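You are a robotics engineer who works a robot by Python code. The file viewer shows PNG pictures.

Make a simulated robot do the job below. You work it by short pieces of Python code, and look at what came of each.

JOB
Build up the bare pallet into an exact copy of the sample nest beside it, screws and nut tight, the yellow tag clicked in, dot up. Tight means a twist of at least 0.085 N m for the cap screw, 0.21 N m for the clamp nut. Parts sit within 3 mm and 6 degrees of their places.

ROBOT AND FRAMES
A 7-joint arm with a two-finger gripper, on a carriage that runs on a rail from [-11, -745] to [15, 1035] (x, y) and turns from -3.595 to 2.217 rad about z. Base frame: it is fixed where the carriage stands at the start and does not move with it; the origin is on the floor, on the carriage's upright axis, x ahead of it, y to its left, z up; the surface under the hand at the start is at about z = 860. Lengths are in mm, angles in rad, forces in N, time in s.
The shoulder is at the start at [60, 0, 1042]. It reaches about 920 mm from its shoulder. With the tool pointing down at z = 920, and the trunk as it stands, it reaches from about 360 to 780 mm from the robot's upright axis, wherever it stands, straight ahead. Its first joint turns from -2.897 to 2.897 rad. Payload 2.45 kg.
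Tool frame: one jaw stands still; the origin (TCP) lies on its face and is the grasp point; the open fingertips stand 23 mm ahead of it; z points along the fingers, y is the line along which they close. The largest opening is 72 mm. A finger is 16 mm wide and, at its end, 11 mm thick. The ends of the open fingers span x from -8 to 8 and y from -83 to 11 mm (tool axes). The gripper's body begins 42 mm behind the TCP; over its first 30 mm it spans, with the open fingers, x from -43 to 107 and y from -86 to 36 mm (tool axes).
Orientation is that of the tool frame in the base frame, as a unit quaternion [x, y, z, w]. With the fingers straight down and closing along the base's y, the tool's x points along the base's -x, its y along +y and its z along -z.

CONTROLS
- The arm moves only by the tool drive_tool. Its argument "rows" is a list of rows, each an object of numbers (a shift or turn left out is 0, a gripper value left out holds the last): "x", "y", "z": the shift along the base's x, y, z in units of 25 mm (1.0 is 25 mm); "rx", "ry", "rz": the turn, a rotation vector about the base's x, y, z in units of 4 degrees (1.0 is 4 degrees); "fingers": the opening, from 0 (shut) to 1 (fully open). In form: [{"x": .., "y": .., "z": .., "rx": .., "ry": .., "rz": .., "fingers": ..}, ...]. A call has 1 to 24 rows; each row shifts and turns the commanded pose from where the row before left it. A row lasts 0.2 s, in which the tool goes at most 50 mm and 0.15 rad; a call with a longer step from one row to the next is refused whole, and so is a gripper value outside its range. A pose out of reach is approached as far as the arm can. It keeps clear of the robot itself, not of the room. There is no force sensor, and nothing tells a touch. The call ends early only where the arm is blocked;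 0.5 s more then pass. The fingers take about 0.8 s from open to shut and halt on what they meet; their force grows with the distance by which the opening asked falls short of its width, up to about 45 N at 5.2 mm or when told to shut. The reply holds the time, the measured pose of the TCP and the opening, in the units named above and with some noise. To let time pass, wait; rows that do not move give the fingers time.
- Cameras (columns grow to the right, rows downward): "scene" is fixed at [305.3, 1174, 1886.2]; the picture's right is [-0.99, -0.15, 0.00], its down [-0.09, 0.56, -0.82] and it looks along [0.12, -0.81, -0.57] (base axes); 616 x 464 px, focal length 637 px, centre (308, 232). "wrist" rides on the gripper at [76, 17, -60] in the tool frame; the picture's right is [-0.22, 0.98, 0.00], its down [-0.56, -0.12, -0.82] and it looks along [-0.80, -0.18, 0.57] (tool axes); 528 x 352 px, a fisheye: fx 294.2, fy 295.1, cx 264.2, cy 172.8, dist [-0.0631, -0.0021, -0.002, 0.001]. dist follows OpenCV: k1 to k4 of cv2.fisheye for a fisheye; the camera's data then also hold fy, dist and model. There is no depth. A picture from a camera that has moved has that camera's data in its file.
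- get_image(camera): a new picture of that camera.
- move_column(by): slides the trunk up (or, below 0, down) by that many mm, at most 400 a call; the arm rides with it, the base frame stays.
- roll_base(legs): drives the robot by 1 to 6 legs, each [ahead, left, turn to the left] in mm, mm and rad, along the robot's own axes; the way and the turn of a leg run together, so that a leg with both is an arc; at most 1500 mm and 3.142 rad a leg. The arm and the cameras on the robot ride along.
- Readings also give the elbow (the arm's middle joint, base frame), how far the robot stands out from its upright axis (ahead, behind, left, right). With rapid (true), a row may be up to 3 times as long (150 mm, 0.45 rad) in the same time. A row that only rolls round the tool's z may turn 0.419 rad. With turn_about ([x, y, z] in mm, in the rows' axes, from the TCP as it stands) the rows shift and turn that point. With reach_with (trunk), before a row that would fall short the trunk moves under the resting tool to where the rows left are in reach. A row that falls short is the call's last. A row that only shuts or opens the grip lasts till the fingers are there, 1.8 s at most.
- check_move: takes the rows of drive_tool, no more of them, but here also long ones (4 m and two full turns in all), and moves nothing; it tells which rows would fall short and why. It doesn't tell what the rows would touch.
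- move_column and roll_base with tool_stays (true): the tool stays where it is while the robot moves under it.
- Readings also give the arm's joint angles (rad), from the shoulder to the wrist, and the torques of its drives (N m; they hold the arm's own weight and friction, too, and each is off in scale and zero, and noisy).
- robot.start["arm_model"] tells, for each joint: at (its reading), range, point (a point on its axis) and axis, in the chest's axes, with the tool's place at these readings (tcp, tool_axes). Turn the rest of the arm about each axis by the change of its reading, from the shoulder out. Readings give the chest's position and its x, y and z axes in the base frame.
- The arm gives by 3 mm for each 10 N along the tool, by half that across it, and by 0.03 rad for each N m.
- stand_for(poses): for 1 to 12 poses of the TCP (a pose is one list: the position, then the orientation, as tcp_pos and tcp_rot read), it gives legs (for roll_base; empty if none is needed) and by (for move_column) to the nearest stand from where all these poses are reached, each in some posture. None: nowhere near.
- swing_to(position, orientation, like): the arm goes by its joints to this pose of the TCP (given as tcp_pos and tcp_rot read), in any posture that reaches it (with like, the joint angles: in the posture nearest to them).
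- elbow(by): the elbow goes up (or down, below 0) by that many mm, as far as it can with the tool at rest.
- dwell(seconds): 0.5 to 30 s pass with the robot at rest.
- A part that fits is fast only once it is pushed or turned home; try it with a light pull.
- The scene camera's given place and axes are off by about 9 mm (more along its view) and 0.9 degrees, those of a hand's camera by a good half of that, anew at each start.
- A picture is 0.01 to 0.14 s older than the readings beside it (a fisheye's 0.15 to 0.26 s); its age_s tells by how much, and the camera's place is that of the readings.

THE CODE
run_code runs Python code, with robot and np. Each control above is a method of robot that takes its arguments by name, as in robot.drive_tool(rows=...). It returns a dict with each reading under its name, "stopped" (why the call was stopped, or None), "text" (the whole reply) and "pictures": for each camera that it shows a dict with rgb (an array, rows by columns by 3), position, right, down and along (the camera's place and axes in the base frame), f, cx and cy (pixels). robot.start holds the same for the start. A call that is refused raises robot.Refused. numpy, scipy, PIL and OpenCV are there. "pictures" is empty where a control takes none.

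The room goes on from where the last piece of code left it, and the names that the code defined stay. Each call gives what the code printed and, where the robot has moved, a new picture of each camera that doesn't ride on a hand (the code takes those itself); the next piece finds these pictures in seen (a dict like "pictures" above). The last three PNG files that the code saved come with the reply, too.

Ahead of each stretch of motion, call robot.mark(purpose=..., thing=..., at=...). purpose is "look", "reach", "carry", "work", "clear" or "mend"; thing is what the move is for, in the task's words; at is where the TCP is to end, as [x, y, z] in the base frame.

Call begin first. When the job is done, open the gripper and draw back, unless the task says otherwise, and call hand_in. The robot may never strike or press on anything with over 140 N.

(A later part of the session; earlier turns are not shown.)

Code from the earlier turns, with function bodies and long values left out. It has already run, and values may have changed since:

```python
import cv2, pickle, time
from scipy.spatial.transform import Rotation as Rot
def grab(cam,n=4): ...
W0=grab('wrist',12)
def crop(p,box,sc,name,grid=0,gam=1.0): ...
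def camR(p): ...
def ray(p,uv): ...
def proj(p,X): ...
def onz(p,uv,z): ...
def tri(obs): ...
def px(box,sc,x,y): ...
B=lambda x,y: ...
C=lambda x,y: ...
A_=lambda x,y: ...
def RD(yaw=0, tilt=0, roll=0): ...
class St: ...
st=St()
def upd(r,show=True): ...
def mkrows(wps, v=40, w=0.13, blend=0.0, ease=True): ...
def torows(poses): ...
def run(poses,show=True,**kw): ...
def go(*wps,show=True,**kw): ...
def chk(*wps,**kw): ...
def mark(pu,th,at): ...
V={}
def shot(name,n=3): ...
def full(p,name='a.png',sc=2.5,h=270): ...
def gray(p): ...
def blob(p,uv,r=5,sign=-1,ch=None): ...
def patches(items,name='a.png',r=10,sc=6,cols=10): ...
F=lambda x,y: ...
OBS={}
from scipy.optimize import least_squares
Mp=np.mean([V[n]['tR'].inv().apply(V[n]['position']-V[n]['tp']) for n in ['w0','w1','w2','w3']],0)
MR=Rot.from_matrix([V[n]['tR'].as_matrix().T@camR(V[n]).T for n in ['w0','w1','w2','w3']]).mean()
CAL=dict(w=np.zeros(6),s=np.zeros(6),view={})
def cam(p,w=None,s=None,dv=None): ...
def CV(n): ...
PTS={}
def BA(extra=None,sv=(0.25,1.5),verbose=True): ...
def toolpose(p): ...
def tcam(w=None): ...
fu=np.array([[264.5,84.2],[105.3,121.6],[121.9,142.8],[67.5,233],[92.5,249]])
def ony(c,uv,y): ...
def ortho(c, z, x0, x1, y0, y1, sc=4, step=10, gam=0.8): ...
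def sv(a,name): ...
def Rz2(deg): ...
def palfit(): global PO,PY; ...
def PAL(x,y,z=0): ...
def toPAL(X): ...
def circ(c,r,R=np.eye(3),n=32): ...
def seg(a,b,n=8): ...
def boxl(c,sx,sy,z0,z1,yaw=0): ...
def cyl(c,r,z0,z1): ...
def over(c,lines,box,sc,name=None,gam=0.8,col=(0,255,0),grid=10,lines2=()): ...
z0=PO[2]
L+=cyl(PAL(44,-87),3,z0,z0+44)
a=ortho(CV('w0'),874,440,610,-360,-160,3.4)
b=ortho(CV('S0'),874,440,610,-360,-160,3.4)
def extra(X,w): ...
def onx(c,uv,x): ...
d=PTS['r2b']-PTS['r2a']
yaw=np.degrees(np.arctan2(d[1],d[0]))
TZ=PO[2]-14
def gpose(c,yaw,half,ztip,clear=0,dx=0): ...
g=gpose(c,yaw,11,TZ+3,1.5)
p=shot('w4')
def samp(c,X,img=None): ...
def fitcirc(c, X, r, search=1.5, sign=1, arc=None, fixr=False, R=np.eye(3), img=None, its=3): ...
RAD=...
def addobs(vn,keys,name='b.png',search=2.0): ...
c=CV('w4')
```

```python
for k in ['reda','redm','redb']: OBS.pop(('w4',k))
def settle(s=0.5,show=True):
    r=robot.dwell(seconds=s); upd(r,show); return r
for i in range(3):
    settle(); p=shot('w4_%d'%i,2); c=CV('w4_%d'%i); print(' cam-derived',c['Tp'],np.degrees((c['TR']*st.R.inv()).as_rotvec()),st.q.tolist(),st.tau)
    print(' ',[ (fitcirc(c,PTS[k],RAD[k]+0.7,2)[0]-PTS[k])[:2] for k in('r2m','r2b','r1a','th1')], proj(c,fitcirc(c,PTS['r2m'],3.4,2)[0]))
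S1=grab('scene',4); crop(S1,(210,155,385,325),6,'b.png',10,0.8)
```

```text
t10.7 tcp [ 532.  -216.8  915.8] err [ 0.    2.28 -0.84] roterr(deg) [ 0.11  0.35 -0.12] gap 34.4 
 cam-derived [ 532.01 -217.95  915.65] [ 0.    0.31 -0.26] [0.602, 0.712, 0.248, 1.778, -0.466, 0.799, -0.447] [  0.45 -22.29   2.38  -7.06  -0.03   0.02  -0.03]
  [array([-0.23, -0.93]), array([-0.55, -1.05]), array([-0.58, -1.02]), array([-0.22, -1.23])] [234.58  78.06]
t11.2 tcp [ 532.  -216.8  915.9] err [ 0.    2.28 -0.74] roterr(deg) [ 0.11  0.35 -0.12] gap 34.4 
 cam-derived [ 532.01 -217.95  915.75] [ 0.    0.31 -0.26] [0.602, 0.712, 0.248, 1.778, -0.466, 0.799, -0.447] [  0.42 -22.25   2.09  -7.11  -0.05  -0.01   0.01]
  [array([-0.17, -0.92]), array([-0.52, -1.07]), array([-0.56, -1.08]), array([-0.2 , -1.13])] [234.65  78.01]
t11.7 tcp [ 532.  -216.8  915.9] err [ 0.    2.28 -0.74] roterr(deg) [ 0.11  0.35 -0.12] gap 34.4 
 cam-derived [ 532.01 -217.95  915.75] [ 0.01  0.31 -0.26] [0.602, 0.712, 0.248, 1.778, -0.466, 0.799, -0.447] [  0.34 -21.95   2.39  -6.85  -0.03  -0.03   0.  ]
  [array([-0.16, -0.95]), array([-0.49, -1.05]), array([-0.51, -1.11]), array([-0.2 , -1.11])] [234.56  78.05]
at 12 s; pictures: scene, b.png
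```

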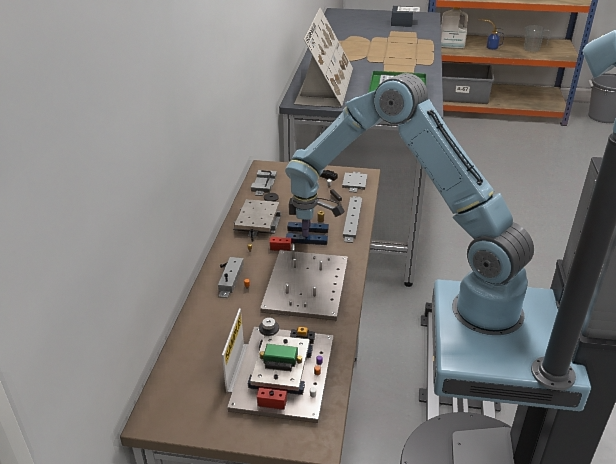

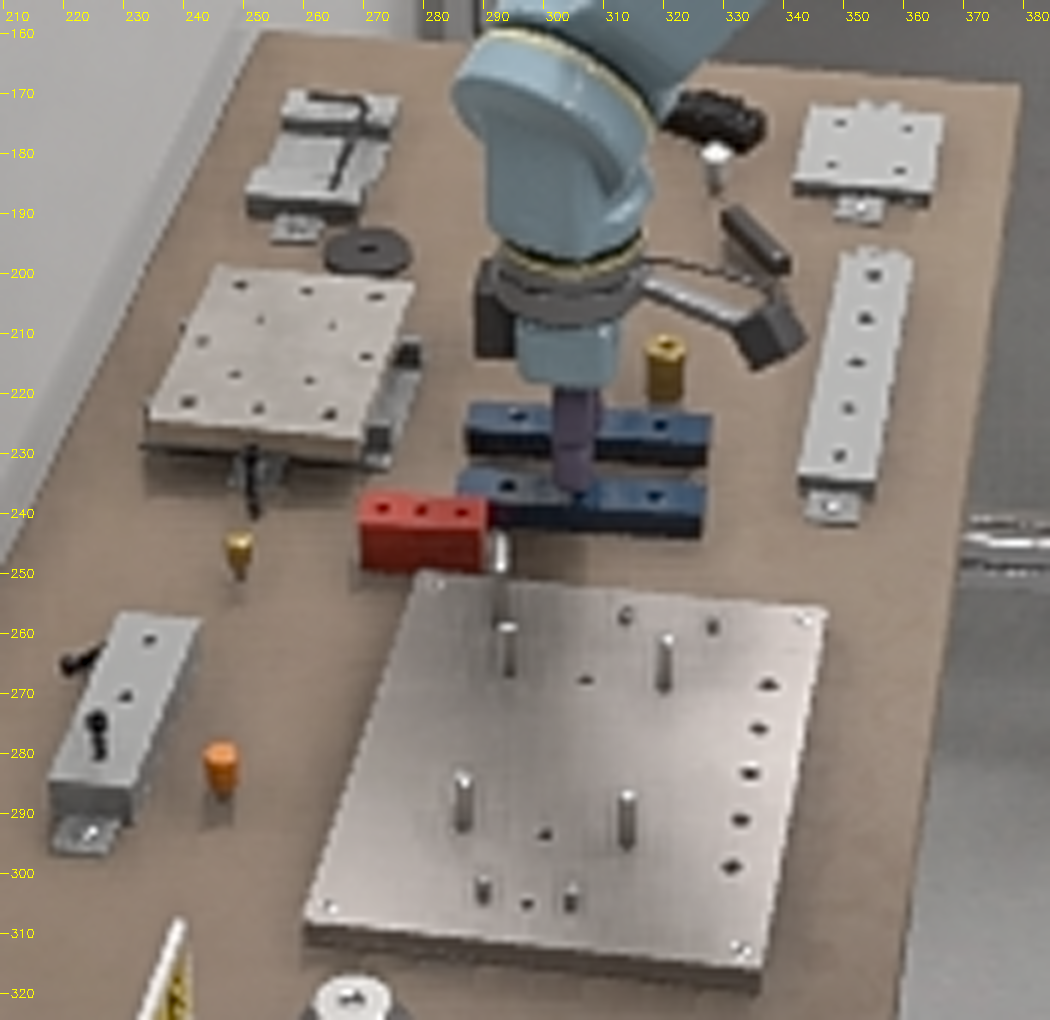

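```python
def toolpose(p):
    R1=Rot.from_matrix(camR(p).T)*MR.inv(); p1=p['position']-R1.apply(Mp)
    R=Rot.from_rotvec(0.4*(p['tR']*R1.inv()).as_rotvec())*R1
    return (p1+p['tp'])/2,R
CAL['view']={}
OBS[('w4','c10')]=blob(V['w4'],F(989,349),3.5)
RAD.update(th1=2.9,th2=2.9,th3=2.9,r2a=4.3,r2b=4.3,r1a=4.3,r1b=4.3,r2m=3.4,r1m=3.4,dA2=4.1,dL1=3,db12=2.7,dS2=3.2,h1=3,h2=3)
sd=BA(extra,sv=(0.35,1.5)); palfit(); print(PO,PY); TZ=PO[2]-14
c4=CV('w4'); print('tool at',c4['Tp'],'cmd',st.p)
c=(PTS['r2a']+PTS['r2b'])/2; d=PTS['r2b']-PTS['r2a']; yaw=np.degrees(np.arctan2(d[1],d[0])); print(c,yaw)
over(c4,boxl(c,116,22,TZ,TZ+16,yaw),(140,0,330,200),5,'a.png')
g=gpose(c,yaw,11,TZ+3,0.3); print(g)
r=go((g,RD(yaw),32/72),v=15)
p=shot('w5'); full(p,'b.png'); print(CV('w5')['Tp'])
```

```text
w [-4.7  -2.27 -0.41 -1.36 -5.39 -4.14] sd [0.44 0.26 0.79 1.04 1.53 1.25]
s [ 9.31 15.52  2.37  5.79 -5.04 -6.79]
S0 rms 0.09 None []
w0 rms 0.07 [-0.35  0.01  0.31  0.31 -0.32  0.49] []
w1 rms 0.09 [ 0.52  0.21 -0.38 -0.25  0.28  0.11] []
w2 rms 0.08 [-0.17 -0.18 -0.29 -0.23  0.87  0.03] []
w3 rms 0.15 [-0.12 -0.22  0.7   1.34  0.15 -1.95] []
w4 rms 0.06 [ 0.17  0.16 -0.19 -0.08  0.28  0.98] []
[510.66 -43.07 872.73] -0.9055059115670109
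tool at [ 532.16 -217.23  915.43] cmd [ 532.   -219.08  916.64]
[ 532.1  -231.76  874.49] 1.5874641965297596
[ 531.79 -220.47  884.73]
t13.0 tcp [ 530.8 -220.4  883.9] err [-0.99  0.07 -0.83] roterr(deg) [ 0.   0.  -0.1] gap 32.2 
[ 530.82 -220.75  883.83]
at 13 s; pictures: scene, a.png, b.png
```

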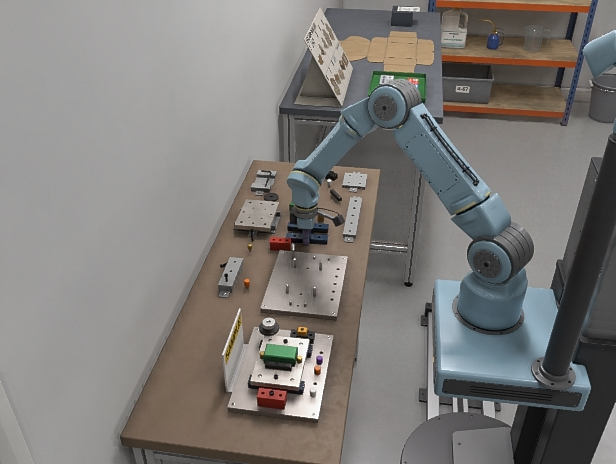

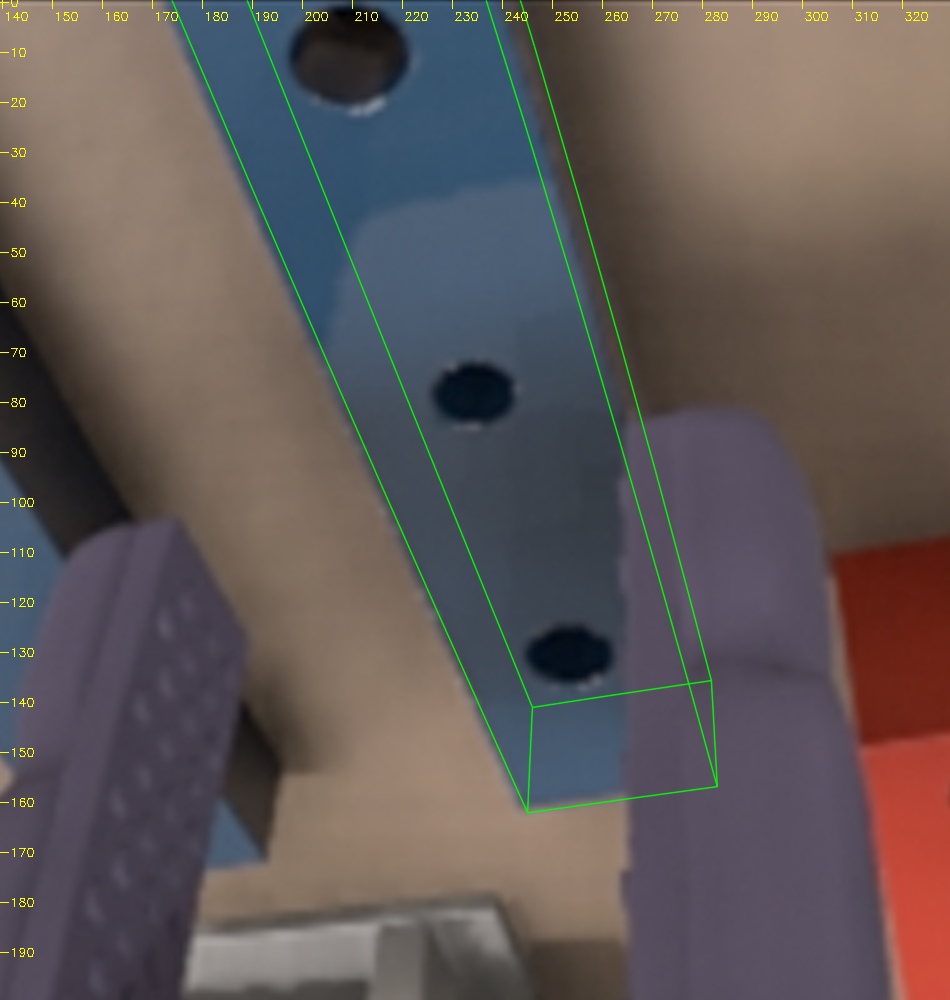

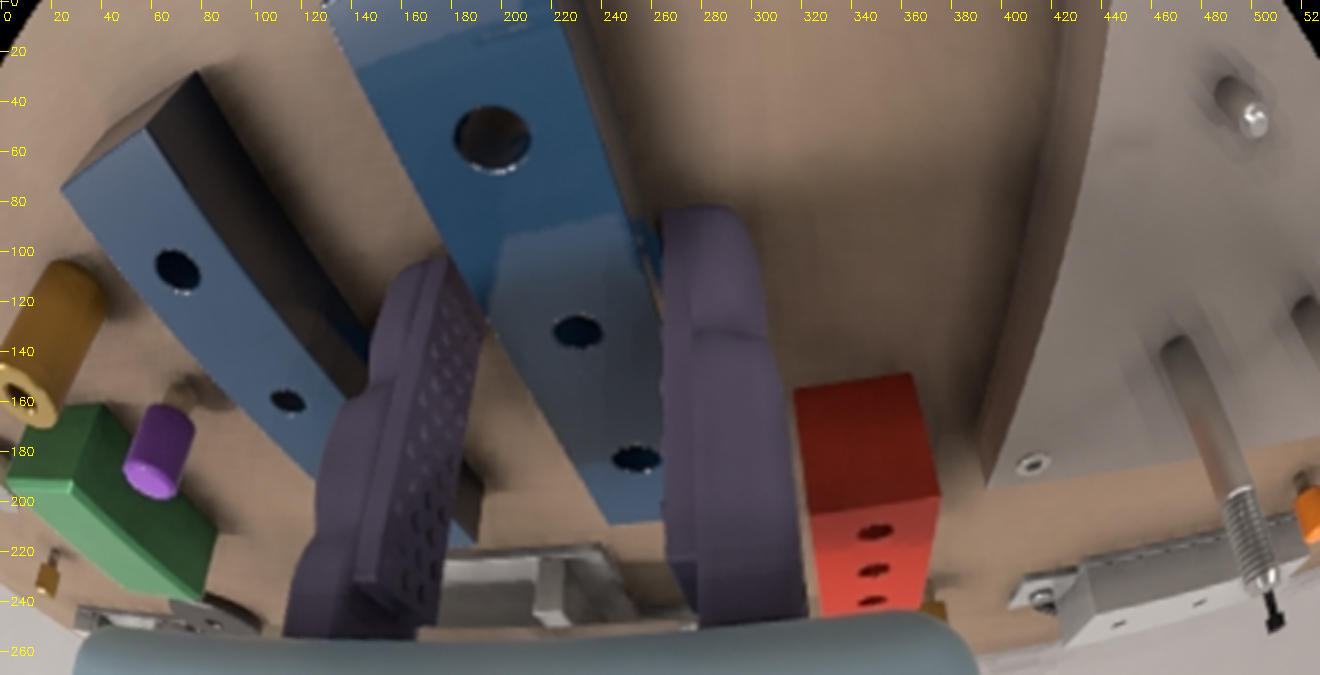

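```python
c=CV('w5'); OBS[('w4','r1m')]=proj(CV('w4'),fitcirc(CV('w4'),PTS['r1m'],3.4,2)[0])
addobs('w5',['r2a','r2m','r2b','r1a','r1m','h1','h2'],None)
OBS[('w5','c10')]=blob(V['w5'],F(1033,465),3.5)
for vn,L in dict(w4=[(842,396),(845,444),(847,485)],w5=[(875,531),(873,570),(873,600)]).items():
    for k,uv in zip('amb',L): OBS[(vn,'Red'+k)]=blob(V[vn],F(*uv),8)
sd=BA(extra,sv=(0.35,1.5),verbose=False); palfit(); TZ=PO[2]-14
def grip(mm,show=True): return run([(st.p,st.R,mm/72)],show)
grip(0)
p=shot('w6')
def inhand(vn):
    c=tcam(); c['rgb']=V[vn]['rgb']; return c
def toT(c,X): return c['TR'].inv().apply(np.array(X)-c['Tp'])
c5=CV('w5'); h=inhand('w6')
for k in ['r2a','r2m','r2b']:
    X=toT(c5,PTS[k]); print(k,X,fitcirc(h,X,RAD[k],2))
print(PO,PY,[PTS['Red'+k] for k in 'amb'])
full(p)
```

```text
r2a [-0.46 -2.68  0.  ] r 4.40 e 0.08
r2m [-0.68 -2.73  0.  ] r 3.42 e 0.14
r2b [-0.99 -2.64  0.  ] r 4.19 e 0.24
r1a [-0.52 -0.59  0.  ] r 4.32 e 0.10
r1m [-0.53 -1.16  0.  ] r 3.39 e 0.20
h1 [-1.97 -2.68  0.  ] r 3.03 e 0.30
h2 [-2.41 -2.66  0.  ] r 3.23 e 0.38
w [-4.76 -2.11 -0.49 -0.95 -4.89 -2.65] sd [0.43 0.27 0.8  1.03 1.47 1.24]
s [10.59 16.4   3.01  5.75 -4.53 -7.53]
w4 rms 0.51 [ 0.07 -0.1  -0.48  0.3  -0.42  1.98] [('r2a', 0.8), ('r2m', 1.0), ('r2b', 0.7), ('r1a', 0.7), ('Reda', 0.7)]
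w5 rms 0.49 [ 0.17  1.99  0.24 -0.94  0.34 -4.9 ] [('r2m', 0.7), ('r2b', 0.9)]
t13.7 tcp [ 530.8 -220.7  883.8] err [-0.99 -0.23 -0.93] roterr(deg) [ 0.   0.  -0.1] gap 23.2 
r2a [ 33.52 -13.61   9.21] (array([ 33.23, -12.54,   9.21]), np.float64(4.428965413069721), 0.07928119732133294)
r2m [ -0.48 -13.56   9.53] (array([ -1.05, -12.67,   9.53]), np.float64(3.4773514805266235), 0.11612969299176798)
r2b [-34.68 -13.37   9.82] (array([-35.4 , -13.03,   9.82]), np.float64(3.9535107884721015), 0.2319566851170849)
[510.64 -43.34 872.55] -0.9413055167026828 [array([ 580.46, -190.71,  886.26]), array([ 598.98, -189.74,  885.99]), array([ 617.72, -188.83,  885.7 ])]
at 14 s; pictures: scene, a.png
```

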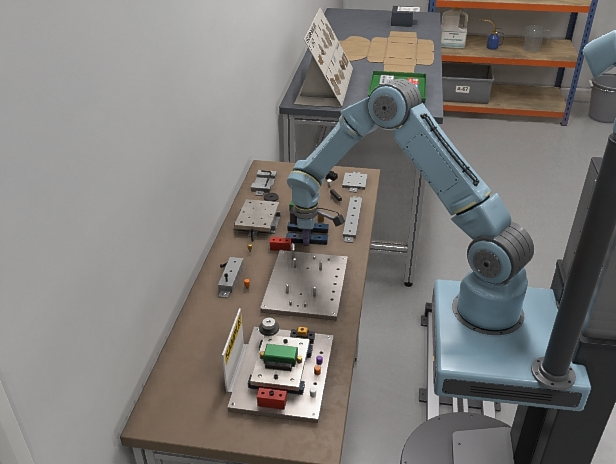

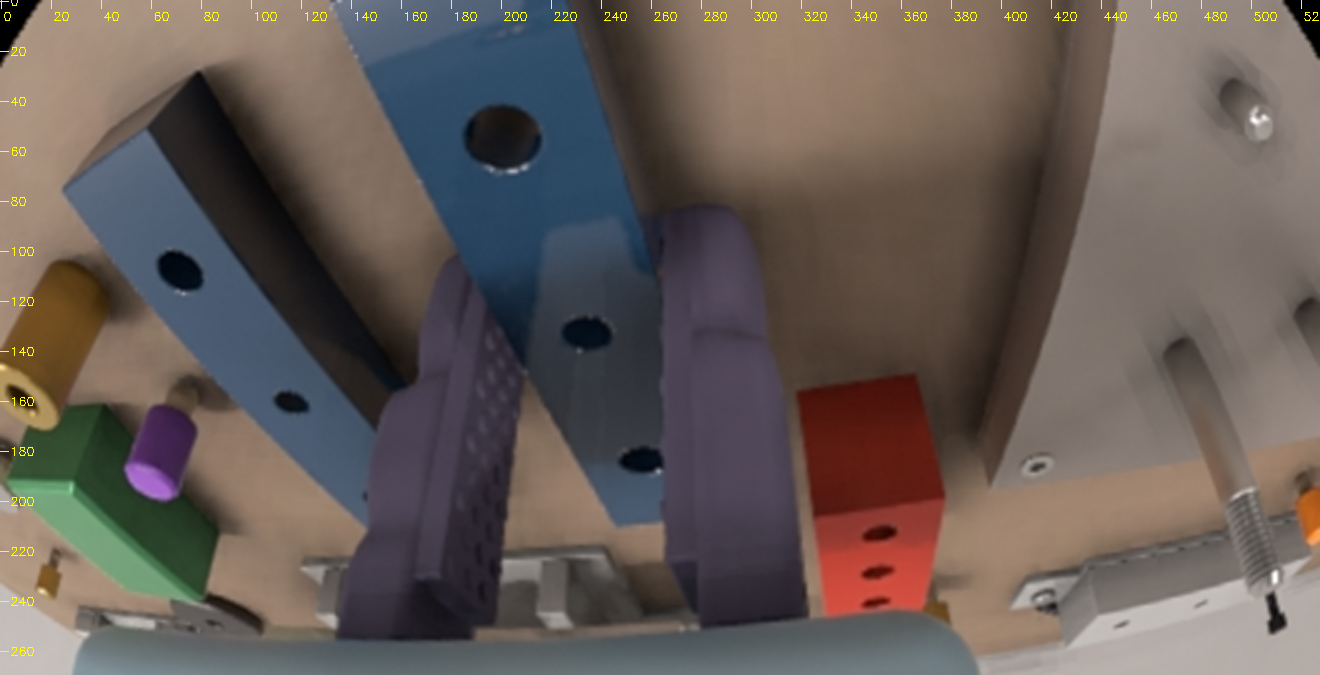

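```python
for k in ['r2a','r2m','r2b']: OBS.pop(('w5',k))
addobs('w6',['r1a','r1m','h1','h2'],None)
OBS[('w6','c10')]=blob(V['w6'],F(1037,466),3.5)
for k,uv in zip('amb',[(880,533),(877,572),(877,602)]): OBS[('w6','Red'+k)]=blob(V['w6'],F(*uv),8)
sd=BA(extra,sv=(0.35,1.5)); palfit(); TZ=PO[2]-14
print(PO,PY,[PTS['Red'+k] for k in 'amb'],PTS['r1a'],PTS['r1m'])
c6=CV('w6'); h=inhand('w6'); zt=toT(c6,PTS['r2m'])[2]; print(zt)
H=[fitcirc(h,[x,-12.5,zt],rr,2,arc=arc)[0] for x,rr,arc in((33,4.3,None),(-1,3.4,None),(-35,4.3,(150,390)))]; print(H)
cc=(H[0]+H[2])/2
L=boxl(cc,116,24,zt,zt+16,np.degrees(np.arctan2(*(H[0]-H[2])[[1,0]])))
pad=lambda y:[seg([8,y,23],[8,y,-29]),seg([-8,y,23],[-8,y,-29]),seg([8,y,23],[-8,y,23])]
over(h,L,(110,0,310,250),4.5,'a.png',lines2=pad(0)+pad(-st.gap))
```

```text
r1a [ 0.21 -1.38  0.  ] r 4.42 e 0.10
r1m [ 0.46 -1.21  0.  ] r 3.41 e 0.21
h1 [-1.3  -1.09  0.  ] r 3.04 e 0.32
h2 [-1.01 -1.58  0.  ] r 3.30 e 0.31
w [-4.62 -2.2  -0.46 -1.17 -5.17 -3.65] sd [0.42 0.26 0.79 0.99 1.43 1.17]
s [10.31 17.13  2.95  5.51 -4.69 -7.46]
S0 rms 0.09 None []
w0 rms 0.08 [-0.52 -0.22  0.39 -0.13 -0.2   0.1 ] []
w1 rms 0.09 [ 0.5   0.02 -0.48 -0.35  0.45 -0.1 ] []
w2 rms 0.08 [-0.07 -0.12 -0.37  0.15  0.88  0.1 ] []
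w3 rms 0.15 [-0.11 -0.26  0.55  1.29  0.33 -2.17] []
w4 rms 0.08 [ 0.18 -0.31 -0.43 -0.33  0.42  0.57] []
w5 rms 0.14 [ 0.09  0.75  0.3   0.   -0.08  0.45] []
w6 rms 0.16 [-0.08  0.33  0.04  0.24 -0.39  0.51] []
[510.71 -43.34 872.39] -0.9313483216404291 [array([ 580.65, -191.31,  886.1 ]), array([ 598.83, -190.37,  886.09]), array([ 617.3 , -189.37,  885.92])] [ 502.68 -290.4   874.28] [ 536.8  -289.61  874.1 ]
9.48569578897877
[array([ 33.19, -12.68,   9.49]), array([ -0.89, -12.66,   9.49]), array([-34.79, -12.81,   9.49])]
at 14 s; pictures: a.png
```

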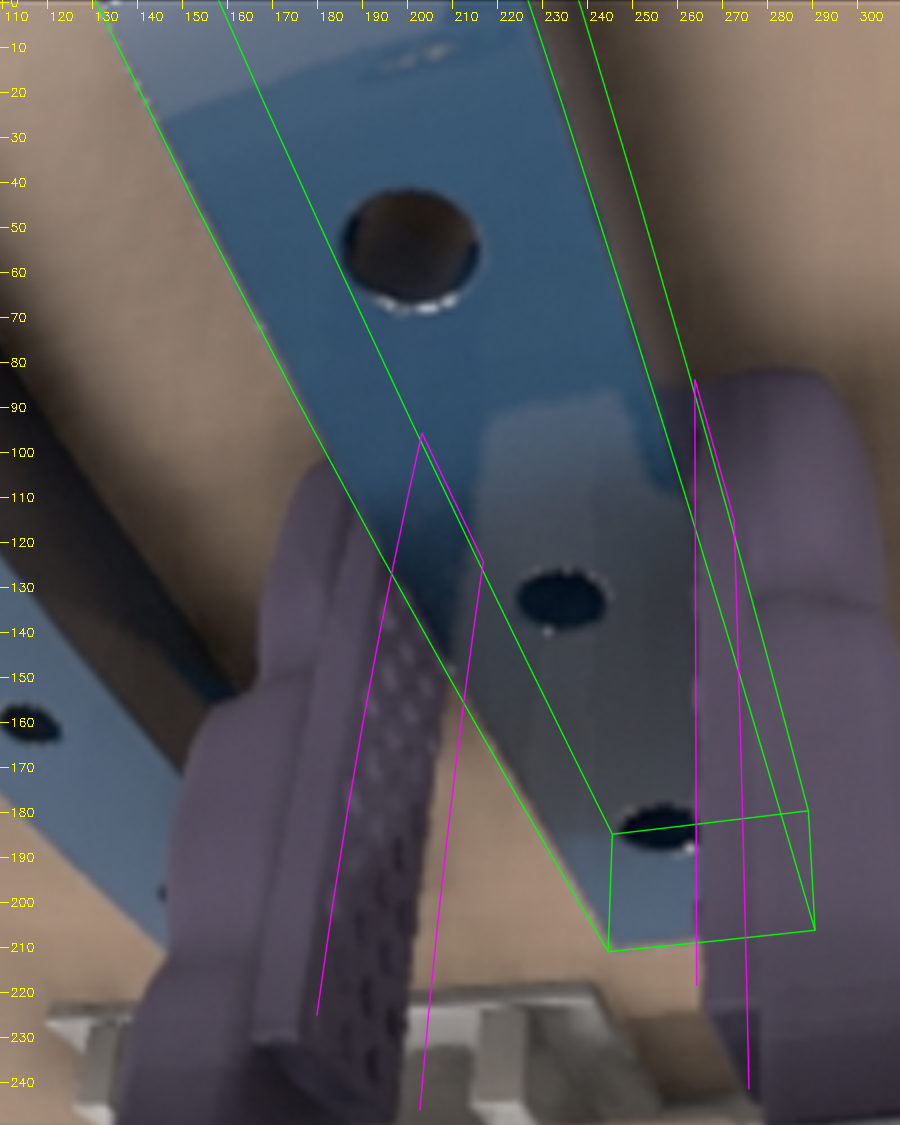

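```python
def tp_for(W,a,R): return np.array(W)-R.apply(a)
def hold(n=1): return [(st.p.copy(),st.R,st.f)]*n
def gos(*wps,n=1,show=True,**kw):
    ps=mkrows(list(wps),**kw); return run(ps+[ps[-1]]*n,show)
a_rail=np.array([cc[0],cc[1],zt+16]); R=RD(PY-0.1)
T=tp_for(PAL(0,52,32),a_rail,R); print(T)
mark('carry','blue rail',tp_for(PAL(0,52,0),a_rail,R))
p0=st.p.copy()
r=gos((p0+[0,0,35],None,None,25),([p0[0]-5,p0[1]+35,962],None),([T[0],T[1]-40,962],R),(T+[0,0,12],R,None,25),(T,R,None,12),blend=0.8)
p=shot('w7'); c=CV('w7')
def dowels():
    L=[]
    for sx in(-34,34):
        for sy in(-52,52): L+=cyl(PAL(sx,sy),3.2,PO[2],PO[2]+26)
    for sx in(-18,18): L+=cyl(PAL(sx,95.2),2.5,PO[2],PO[2]+10)
    for sx in(-49,-11): L+=cyl(PAL(sx,-95.2),2.5,PO[2],PO[2]+6)
    return L
over(c,dowels(),(0,0,528,260),2.6,'a.png',grid=20)
```

```text
[510.99  21.41 929.87]
t16.6 tcp [508.5  21.6 931.3] err [-2.49  0.19  1.43] roterr(deg) [-0.23 -0.11  0.23] gap 23.2
at 17 s; pictures: scene, a.png
```

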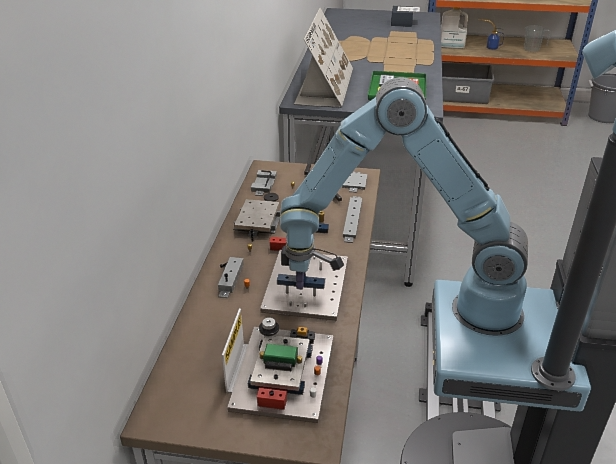

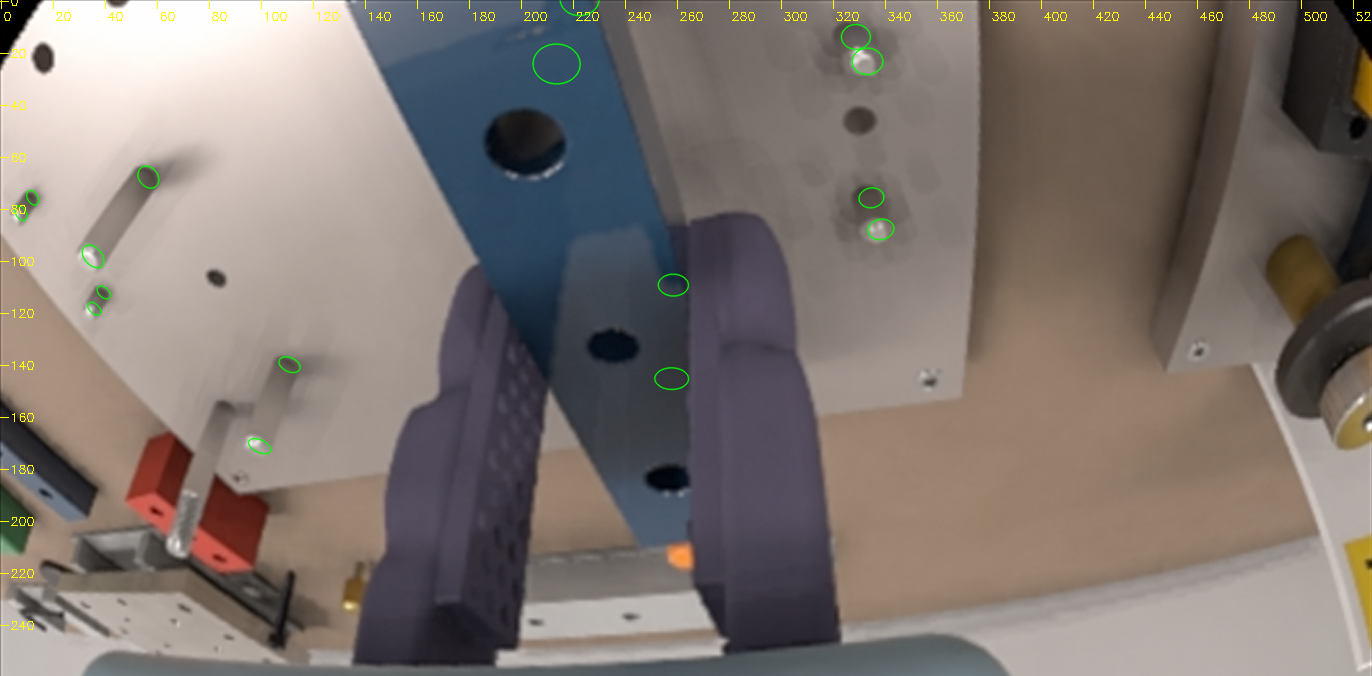

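```python
RAD.update(c00=1.3,c01=1.3,c10=1.3,c11=1.3,s00=1.3,s10=1.3,s01=1.3,s11=1.3,sph1=4.1,dA1=4.1,dB2=4.1,st1=3.5,st2=3.5,st3=3.5,st4=3.5,st5=3.5,q1=2.7,q2=2.7,q3=2.7,q4=2.7,Reda=3.4,Redm=3.4,Redb=3.4)
def findlm(c,k):
    X=PTS[k]; uv0=proj(c,X)
    ring=proj(c,circ(X,RAD[k])); rp=np.linalg.norm(ring-uv0,axis=1)
    if not(rp.max()<uv0[0]<527-rp.max() and rp.max()*0.8<uv0[1]<250): return None
    uv=blob(c,uv0,max(rp.max()*1.25+0.8,2.2) if RAD[k]>1.5 else max(rp.max()*1.1+0.5,2))
    if rp.min()>3.5 and RAD[k]>2:
        uv=proj(c,fitcirc(c,onz(c,uv,X[2]),RAD[k],1.0)[0])
    return uv
def loc(vn,keys,name='b.png',sv=(0.4,1.5),add=True):
    c=cam(V[vn]); ob={}
    for k in keys:
        uv=findlm(c,k)
        if uv is not None: ob[k]=uv
    X=np.array([PTS[k] for k in ob]); U=np.array(list(ob.values()))
    f=lambda d:np.r_[((proj(cam(V[vn],dv=d),X)-U)/0.2).ravel(),d[:3]/sv[0],d[3:]/sv[1]]
    o=least_squares(f,np.zeros(6),loss='soft_l1',f_scale=1.5); CAL['view'][vn]=o.x
    c=CV(vn); e=np.linalg.norm(proj(c,X)-U,axis=1)
    print(vn,'dv',o.x,'sd',np.sqrt(np.diag(np.linalg.inv(o.jac.T@o.jac)))[:3],{k:round(float(x),1) for k,x in zip(ob,e)},'true-cmd',c['Tp']-V[vn]['cp'],np.degrees((c['TR']*V[vn]['cR'].inv()).as_rotvec()))
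    if add:
        for k,x in zip(ob,e):
            if x<1.0: OBS[(vn,k)]=ob[k]
    if name: patches([(k,c,uv) for k,uv in ob.items()],name,r=12,sc=4,cols=min(12,len(ob)))
    return c
c=loc('w7',['th1','th3','ph1','c11','c10','s10','h1','h2','dA2','dS2','dL1','dA1','Reda','Redb'])
h=inhand('w7'); H=[fitcirc(h,X,rr,1.5,arc=arc)[0] for X,rr,arc in zip(H,(4.3,3.4,4.3),(None,None,(150,390)))]; print(H)
def toW(c,a): return c['Tp']+c['TR'].apply(a)
for X in H: print(toPAL(toW(c,X+[0,0,16])))
```

```text
w7 dv [ 0.11  1.16  0.31  2.28 -0.64 -0.24] sd [0.11 0.11 0.11] {'th1': 0.2, 'th3': 0.2, 'ph1': 0.1, 'c11': 0.5, 'c10': 1.9, 's10': 0.1, 'h1': 0.3, 'h2': 0.1, 'dA2': 0.1, 'dS2': 0.2, 'dL1': 0.1, 'dA1': 0.1, 'Reda': 0.3, 'Redb': 0.6} true-cmd [-1.61  1.23  1.72] [-0.03 -0.2   0.17]
[array([ 33.19, -12.43,   9.49]), array([ -0.88, -12.29,   9.49]), array([-34.69, -12.55,   9.49])]
[-35.49  53.47  33.61]
[-1.42 53.65 33.73]
[32.38 53.43 33.85]
at 17 s; pictures: b.png
```

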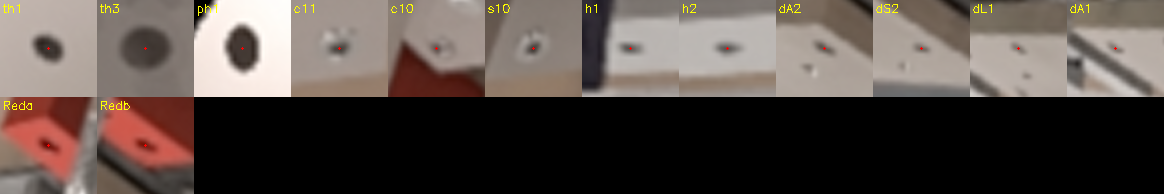

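```python
r=gos((st.p+[1.5,-1.5,-4.5],None),v=5)
p=shot('w8'); c=loc('w8',['th1','th3','ph1','c11','s10','h1','h2','dA2','dS2','dL1','dA1','Reda','Redb'],None)
for X in H: print(toPAL(toW(c,X+[0,0,16])))
print(st.tau)
```

```text
t17.0 tcp [510.6  19.6 926.1] err [-1.89 -0.31  0.73] roterr(deg) [-0.23 -0.11  0.23] gap 23.2 
w8 dv [-0.47  1.36  1.25 -5.33  0.42  1.27] sd [0.23 0.29 0.24] {'th1': 0.6, 'th3': 2.5, 'ph1': 1.0, 'c11': 5.4, 's10': 1.1, 'h1': 0.9, 'h2': 1.1, 'dA2': 0.4, 'dS2': 0.2, 'dL1': 0.5, 'dA1': 4.4, 'Reda': 0.3, 'Redb': 0.4} true-cmd [-2.18  0.97  2.22] [-0.42 -0.17  0.21]
[-34.53  51.53  29.71]
[-0.46 51.73 29.82]
[33.34 51.54 29.92]
[ -0.2  -19.13   2.03  -6.02   0.02  -0.01   0.04]
at 17 s; pictures: scene
```

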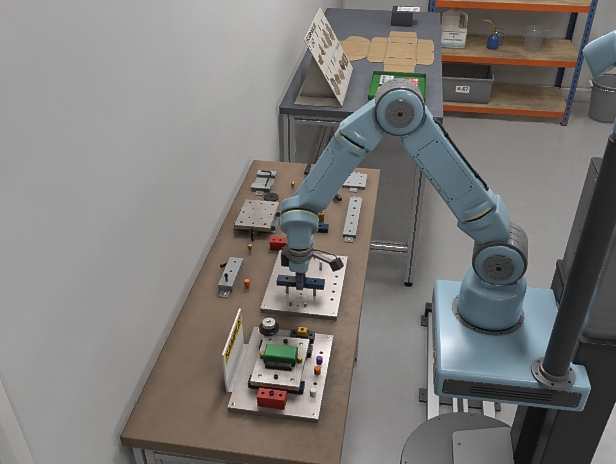

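```python
for k in [k for k in OBS if k[0]=='w8']: OBS.pop(k)
settle()
p=shot('w8'); c=loc('w8',['th1','th3','ph1','c11','s10','h1','h2','dA2','dS2','dL1','dA1','Reda','Redb'])
for X in H: print(toPAL(toW(c,X+[0,0,16])))
print(st.tau)
```

```text
t17.5 tcp [510.4  19.9 926.2] err [-2.09 -0.01  0.83] roterr(deg) [-0.23 -0.11  0.23] gap 23.2 
w8 dv [ 0.25  0.7  -0.16  1.62 -0.02  0.68] sd [0.11 0.1  0.1 ] {'th1': 0.1, 'th3': 0.2, 'ph1': 0.1, 'c11': 0.5, 's10': 0.2, 'h1': 0.2, 'h2': 0.2, 'dA2': 0.2, 'dS2': 0.1, 'dL1': 0.2, 'dA1': 0.2, 'Reda': 0.4, 'Redb': 0.6} true-cmd [-1.69  0.61  0.94] [-0.03 -0.22  0.18]
[-34.03  51.37  28.32]
[ 0.05 51.55 28.45]
[33.85 51.34 28.58]
[  0.75 -19.59   2.08  -6.32   0.     0.14   0.03]
at 18 s; pictures: scene, b.png
```

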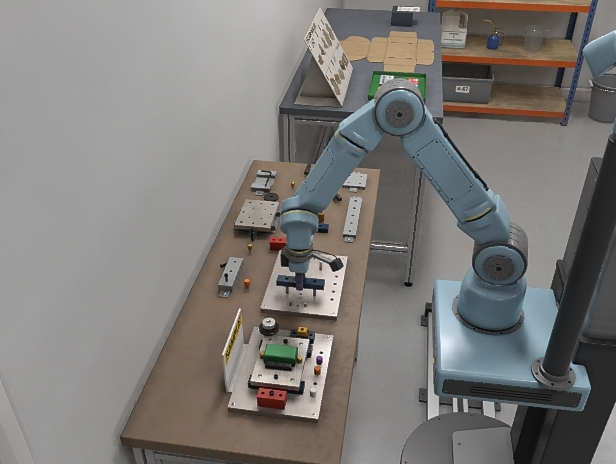

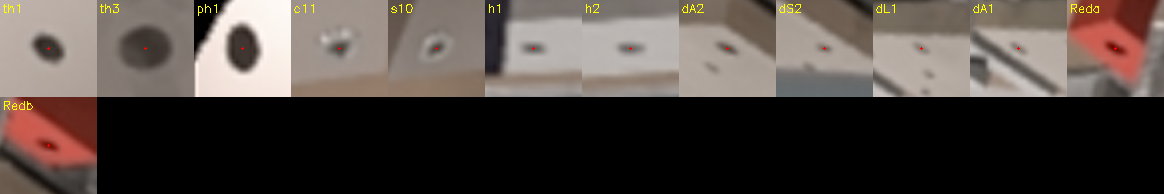

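```python
def zerr(): return st.mp[2]-st.p[2]
e0=zerr()
r=gos((st.p+[0,0.4,-9],None),v=5,n=1); print(st.tau)
if zerr()-e0<2.0:
    r=gos((st.p+[0,0,-20.5],None),v=8,n=2); print(st.tau)
p=shot('w9'); c=loc('w9',['th1','th3','c11','s10','h1','h2','dA2','dS2','dL1','dA1','Reda','Redb'],None)
h=inhand('w9'); H2=[fitcirc(h,X,rr,1.5,arc=arc)[0] for X,rr,arc in zip(H,(4.3,3.4,4.3),(None,None,(150,390)))]; print(H2)
for X in H: print(toPAL(toW(c,X+[0,0,16])))
full(p)
```

```text
t18.5 tcp [510.6  21.3 915.2] err [-1.89  0.99 -1.17] roterr(deg) [0.   0.11 0.11] gap 23.2 
[  0.44 -19.77   0.93  -7.58  -0.15  -0.36  -0.05]
t19.8 tcp [512.1  20.9 897.8] err [-0.39  0.59  1.93] roterr(deg) [ 0.    0.   -0.23] gap 23.2 
[  0.91 -18.88   0.42  -6.87  -0.41  -0.49  -0.1 ]
w9 dv [-0.82  0.36  0.17  2.15  0.36  2.88] sd [0.12 0.1  0.12] {'th1': 0.3, 'th3': 0.2, 'c11': 0.6, 's10': 0.0, 'Reda': 0.2, 'Redb': 0.8} true-cmd [-1.45  0.64  2.41] [0.11 0.05 0.03]
[array([ 33.47, -12.29,   9.49]), array([ -0.91, -12.37,   9.49]), array([-35.76, -13.08,   9.49])]
[-33.95  51.95   0.41]
[ 0.13 52.04  0.38]
[33.93 51.75  0.35]
at 20 s; pictures: scene, a.png
```

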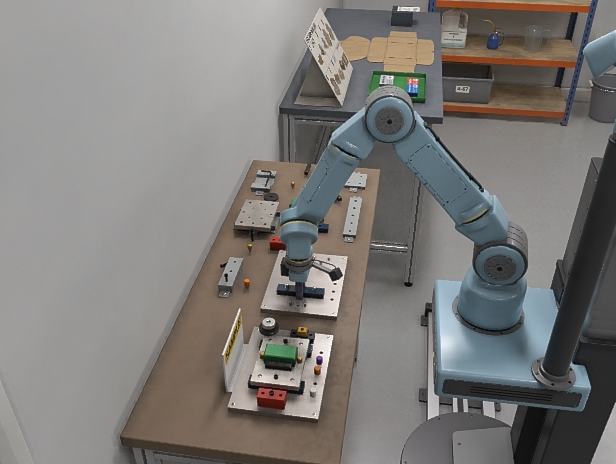

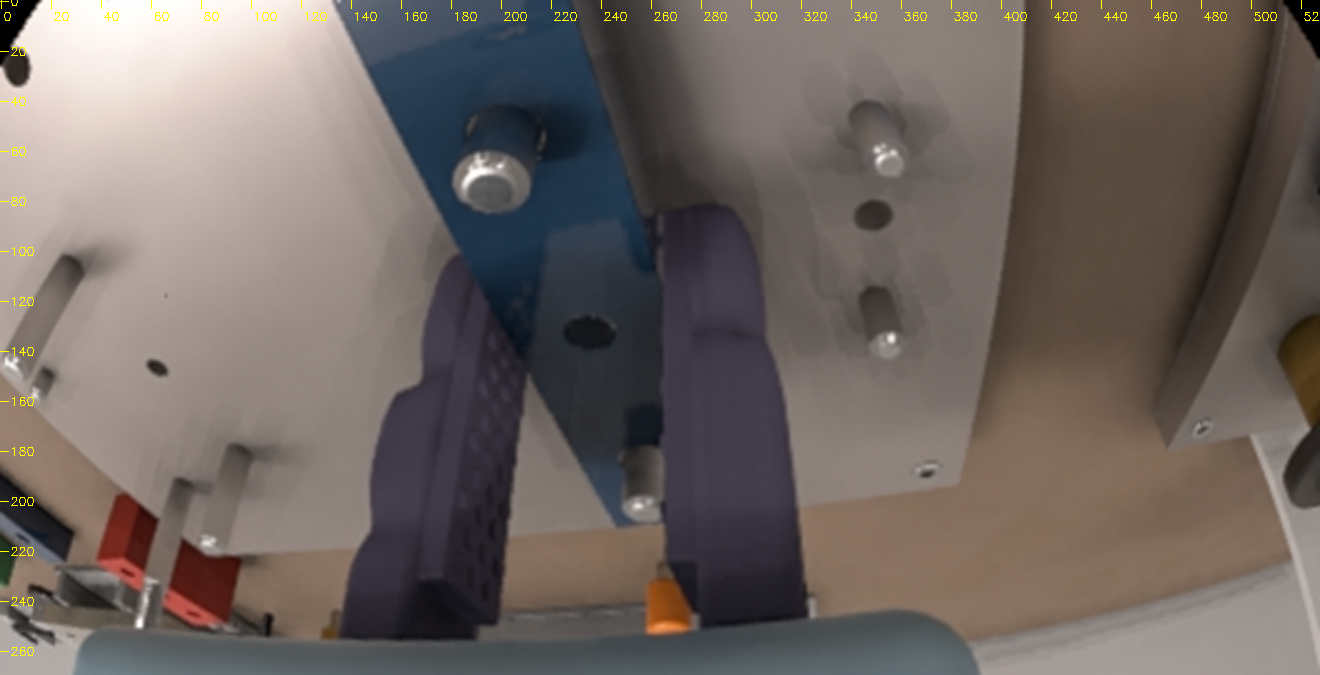

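```python
def T3(name,**o):
    X,e=tri([(CV(v),uv) for v,uv in o.items()]); print(name,X,'h %.1f'%(X[2]-TZ),e); return X
G={}
G['purple']=T3('purple',w4=F(186,364),w5=F(151,481),S0=B(686,411))
G['sleeve']=T3('sleeve',w4=F(76,279),w5=F(17,396),w0=C(683,218),S0=B(778,402),w1=F(134,398))
G['orange']=T3('orange',w1=F(866,476),w2=F(375,493),w4=F(1291,457),w0=C(1291,365),S0=B(257,878))
G['white']=T3('white',w0=C(304,302),S0=B(835,178))
G['locA']=T3('locA',w1=F(576,526),w4=F(913,551),w0=C(1059,414),S0=B(279,631))
G['locB']=T3('locB',w1=F(113,515),w4=F(60,529),w0=C(438,431),S0=B(579,194))
G['nut']=T3('nut',w1=F(90,450),w4=F(15,415),w0=C(480,320),S0=B(711,279))
G['washer']=T3('washer',w4=F(225,559),w0=C(583,456),S0=B(430,290))
G['scrH']=T3('scrH',w1=F(879,553),w2=F(418,559),w4=F(1257,561),w0=C(1287,444),S0=B(112,836))
G['scrS']=T3('scrS',w1=F(495,568),w0=C(985,455),S0=B(293,526))
G['green']=T3('greenC',w4=F(107,380),w5=F(72,481),w0=C(651,281),S0=B(721,349))
print(PTS['tag'])
for nm,k in dict(a=('w0',874),b=('S0',874)).items(): sv(ortho(CV(k[0]),k[1],400,780,-700,-300,3,20),nm+'.png')
```

```text
purple [ 543.45 -333.78  882.83] h 24.4 [0.81, 0.61, 0.23]
sleeve [ 506.12 -340.71  886.41] h 28.0 [0.87, 0.88, 0.09, 0.14, 0.52]
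orange [651.04 -11.93 881.98] h 23.6 [0.22, 0.43, 0.1, 0.68, 0.44]
white [ 504.45 -531.74  882.91] h 24.5 [0.46, 0.22]
locA [ 677.02 -164.33  878.53] h 20.1 [0.96, 0.8, 0.49, 0.51]
locB [ 617.2  -508.35  878.78] h 20.4 [0.58, 0.45, 0.24, 0.34]
nut [ 549.7  -453.99  873.44] h 15.1 [0.4, 0.03, 0.2, 0.19]
washer [ 672.43 -440.7   865.88] h 7.5 [0.39, 0.02, 0.14]
scrH [701.58  -6.62 900.28] h 41.9 [0.54, 0.46, 0.33, 0.0, 0.27]
scrS [ 681.66 -211.85  896.38] h 38.0 [0.36, 0.21, 0.1]
greenC [ 535.9  -362.24  888.29] h 29.9 [4.38, 6.68, 0.3, 2.65]
[ 567.72 -526.71  872.12]
at 20 s; pictures: a.png, b.png
```

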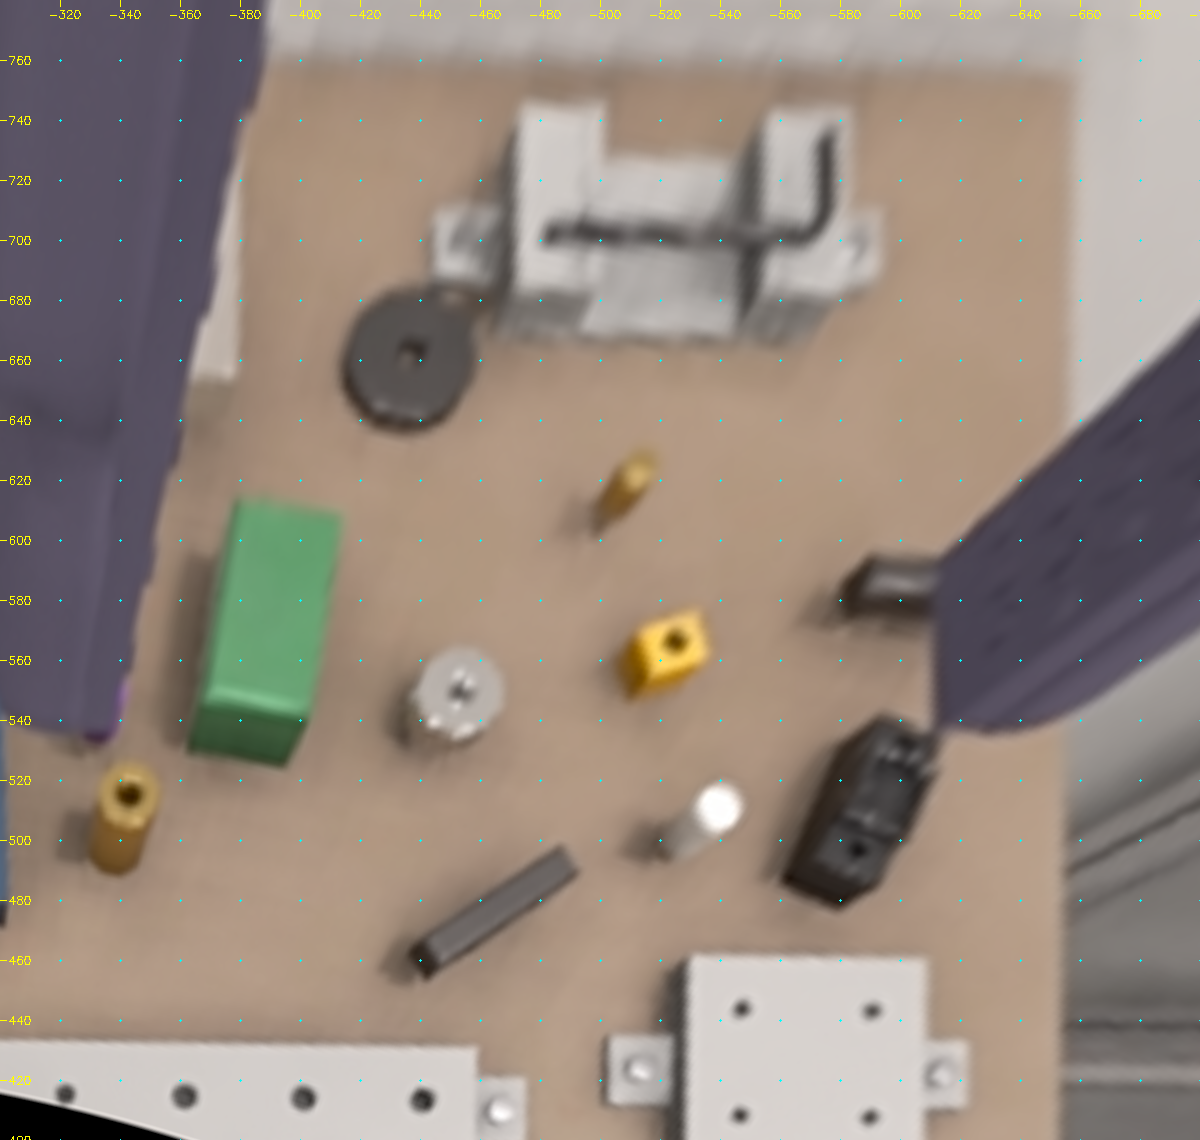

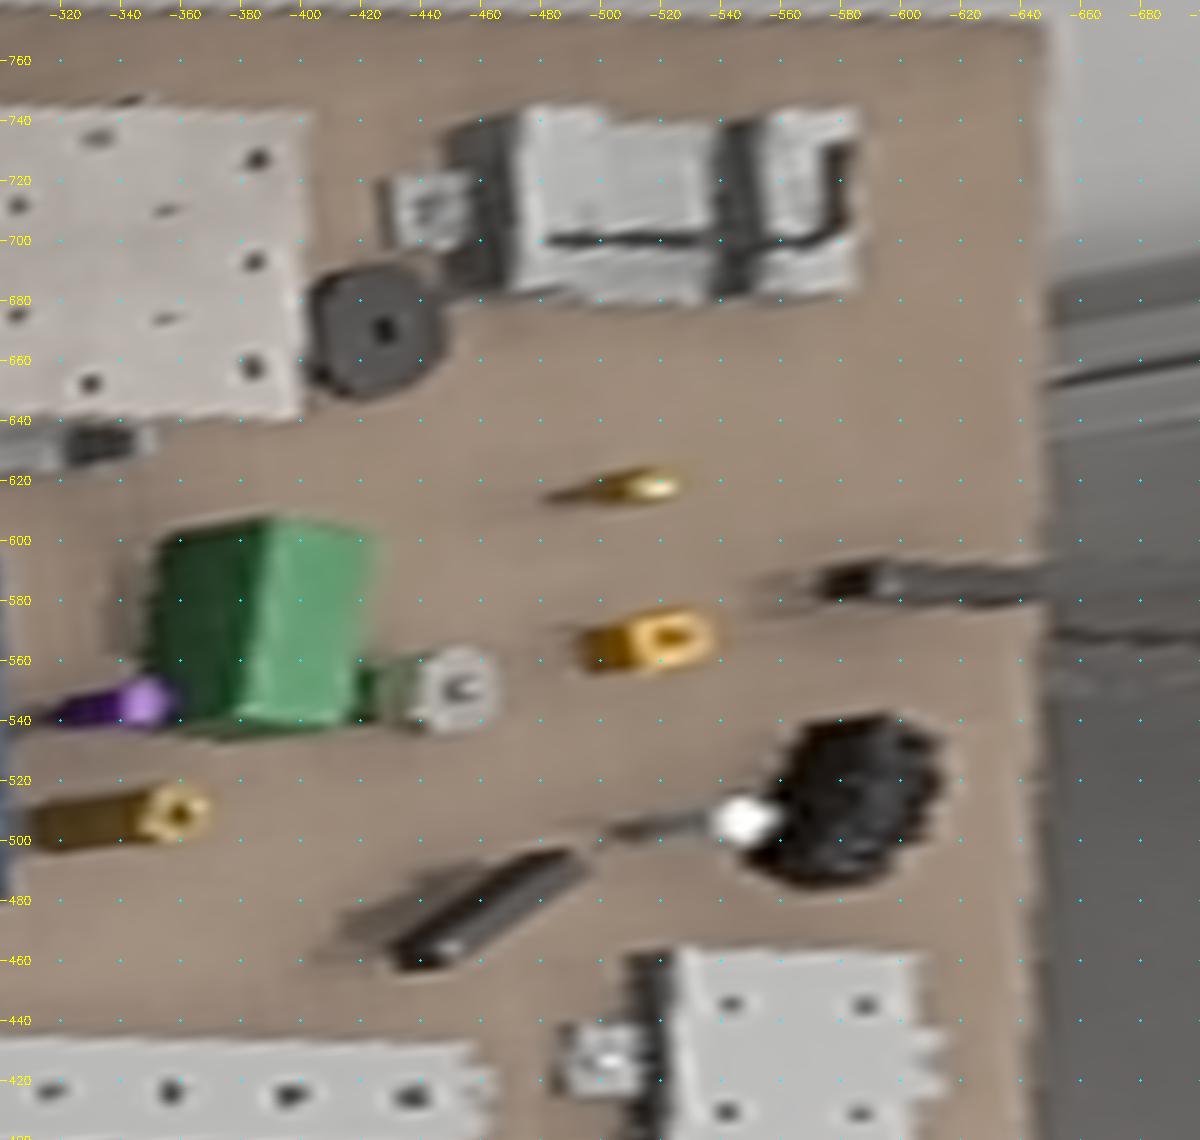

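```python
PADY=-0.6
def gpose(c,yaw,half,ztip,clear=0,dx=0):
    return np.array([c[0],c[1],ztip+23.])+Rz2(yaw)@np.array([dx,half+clear-PADY,0])
def release(mm,up=40,back=1.2,thing=''):
    p=st.p+st.R.apply([0,back,0])
    mark('clear',thing,p+[0,0,up])
    return [(st.p+st.R.apply([0,back*0.3,0]),st.R,mm/72),(p,st.R,mm/72),(p,st.R,mm/72)]
def letgo(mm,up,thing,back=1.2,dz0=0):
    ps=release(mm,up,back,thing); ps=[(a+[0,0,dz0],b,c_) for a,b,c_ in ps]
    p=ps[-1][0]; n=max(2,int(np.ceil(up/25))+1)
    u=np.cumsum(np.r_[0.4,np.ones(n-1)]); u/=u[-1]
    return run(ps+[(p+[0,0,up*k],st.R,mm/72) for k in u])
letgo(31,45,'blue rail',dz0=1)
d=PTS['r1m']-PTS['r1a']; yaw=np.degrees(np.arctan2(d[1],d[0])); print(yaw)
g=gpose(PTS['r1m'],yaw,12,TZ+3,1.8)
mark('reach','second blue rail',g)
r=gos(([st.p[0],st.p[1]-50,958],None),([g[0]-10,g[1]+70,958],RD(yaw)),(g+[0,0,40],None,None,30),(g+[0,0,22],None,None,15),blend=0.8,n=2)
p=shot('w10'); full(p); c=loc('w10',['r1a','r1m','Reda','Redm','Redb','c10','dA2','dL1','dA1','db12','h1','h2'])
```

```text
t21.5 tcp [511.6  21.7 942.4] err [-0.91  0.19  0.53] roterr(deg) [ 0.    0.   -0.23] gap 31.2 
1.337859411523654
t24.1 tcp [ 535.2 -274.4  905.9] err [-1.27  0.81 -0.49] roterr(deg) [-0.12  0.11 -0.19] gap 31.0 
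w10 dv [-0.71 -1.23  0.11  0.58 -1.22  1.33] sd [0.09 0.06 0.12] {'r1a': 0.3, 'r1m': 0.1, 'Reda': 0.0, 'Redm': 0.2, 'Redb': 0.4, 'c10': 0.3, 'dA2': 0.1, 'dL1': 0.2, 'dA1': 0.2, 'db12': 1.8, 'h1': 0.1, 'h2': 0.2} true-cmd [-1.57 -0.44 -0.22] [-0.14  0.07 -0.12]
at 24 s; pictures: scene, a.png, b.png
```

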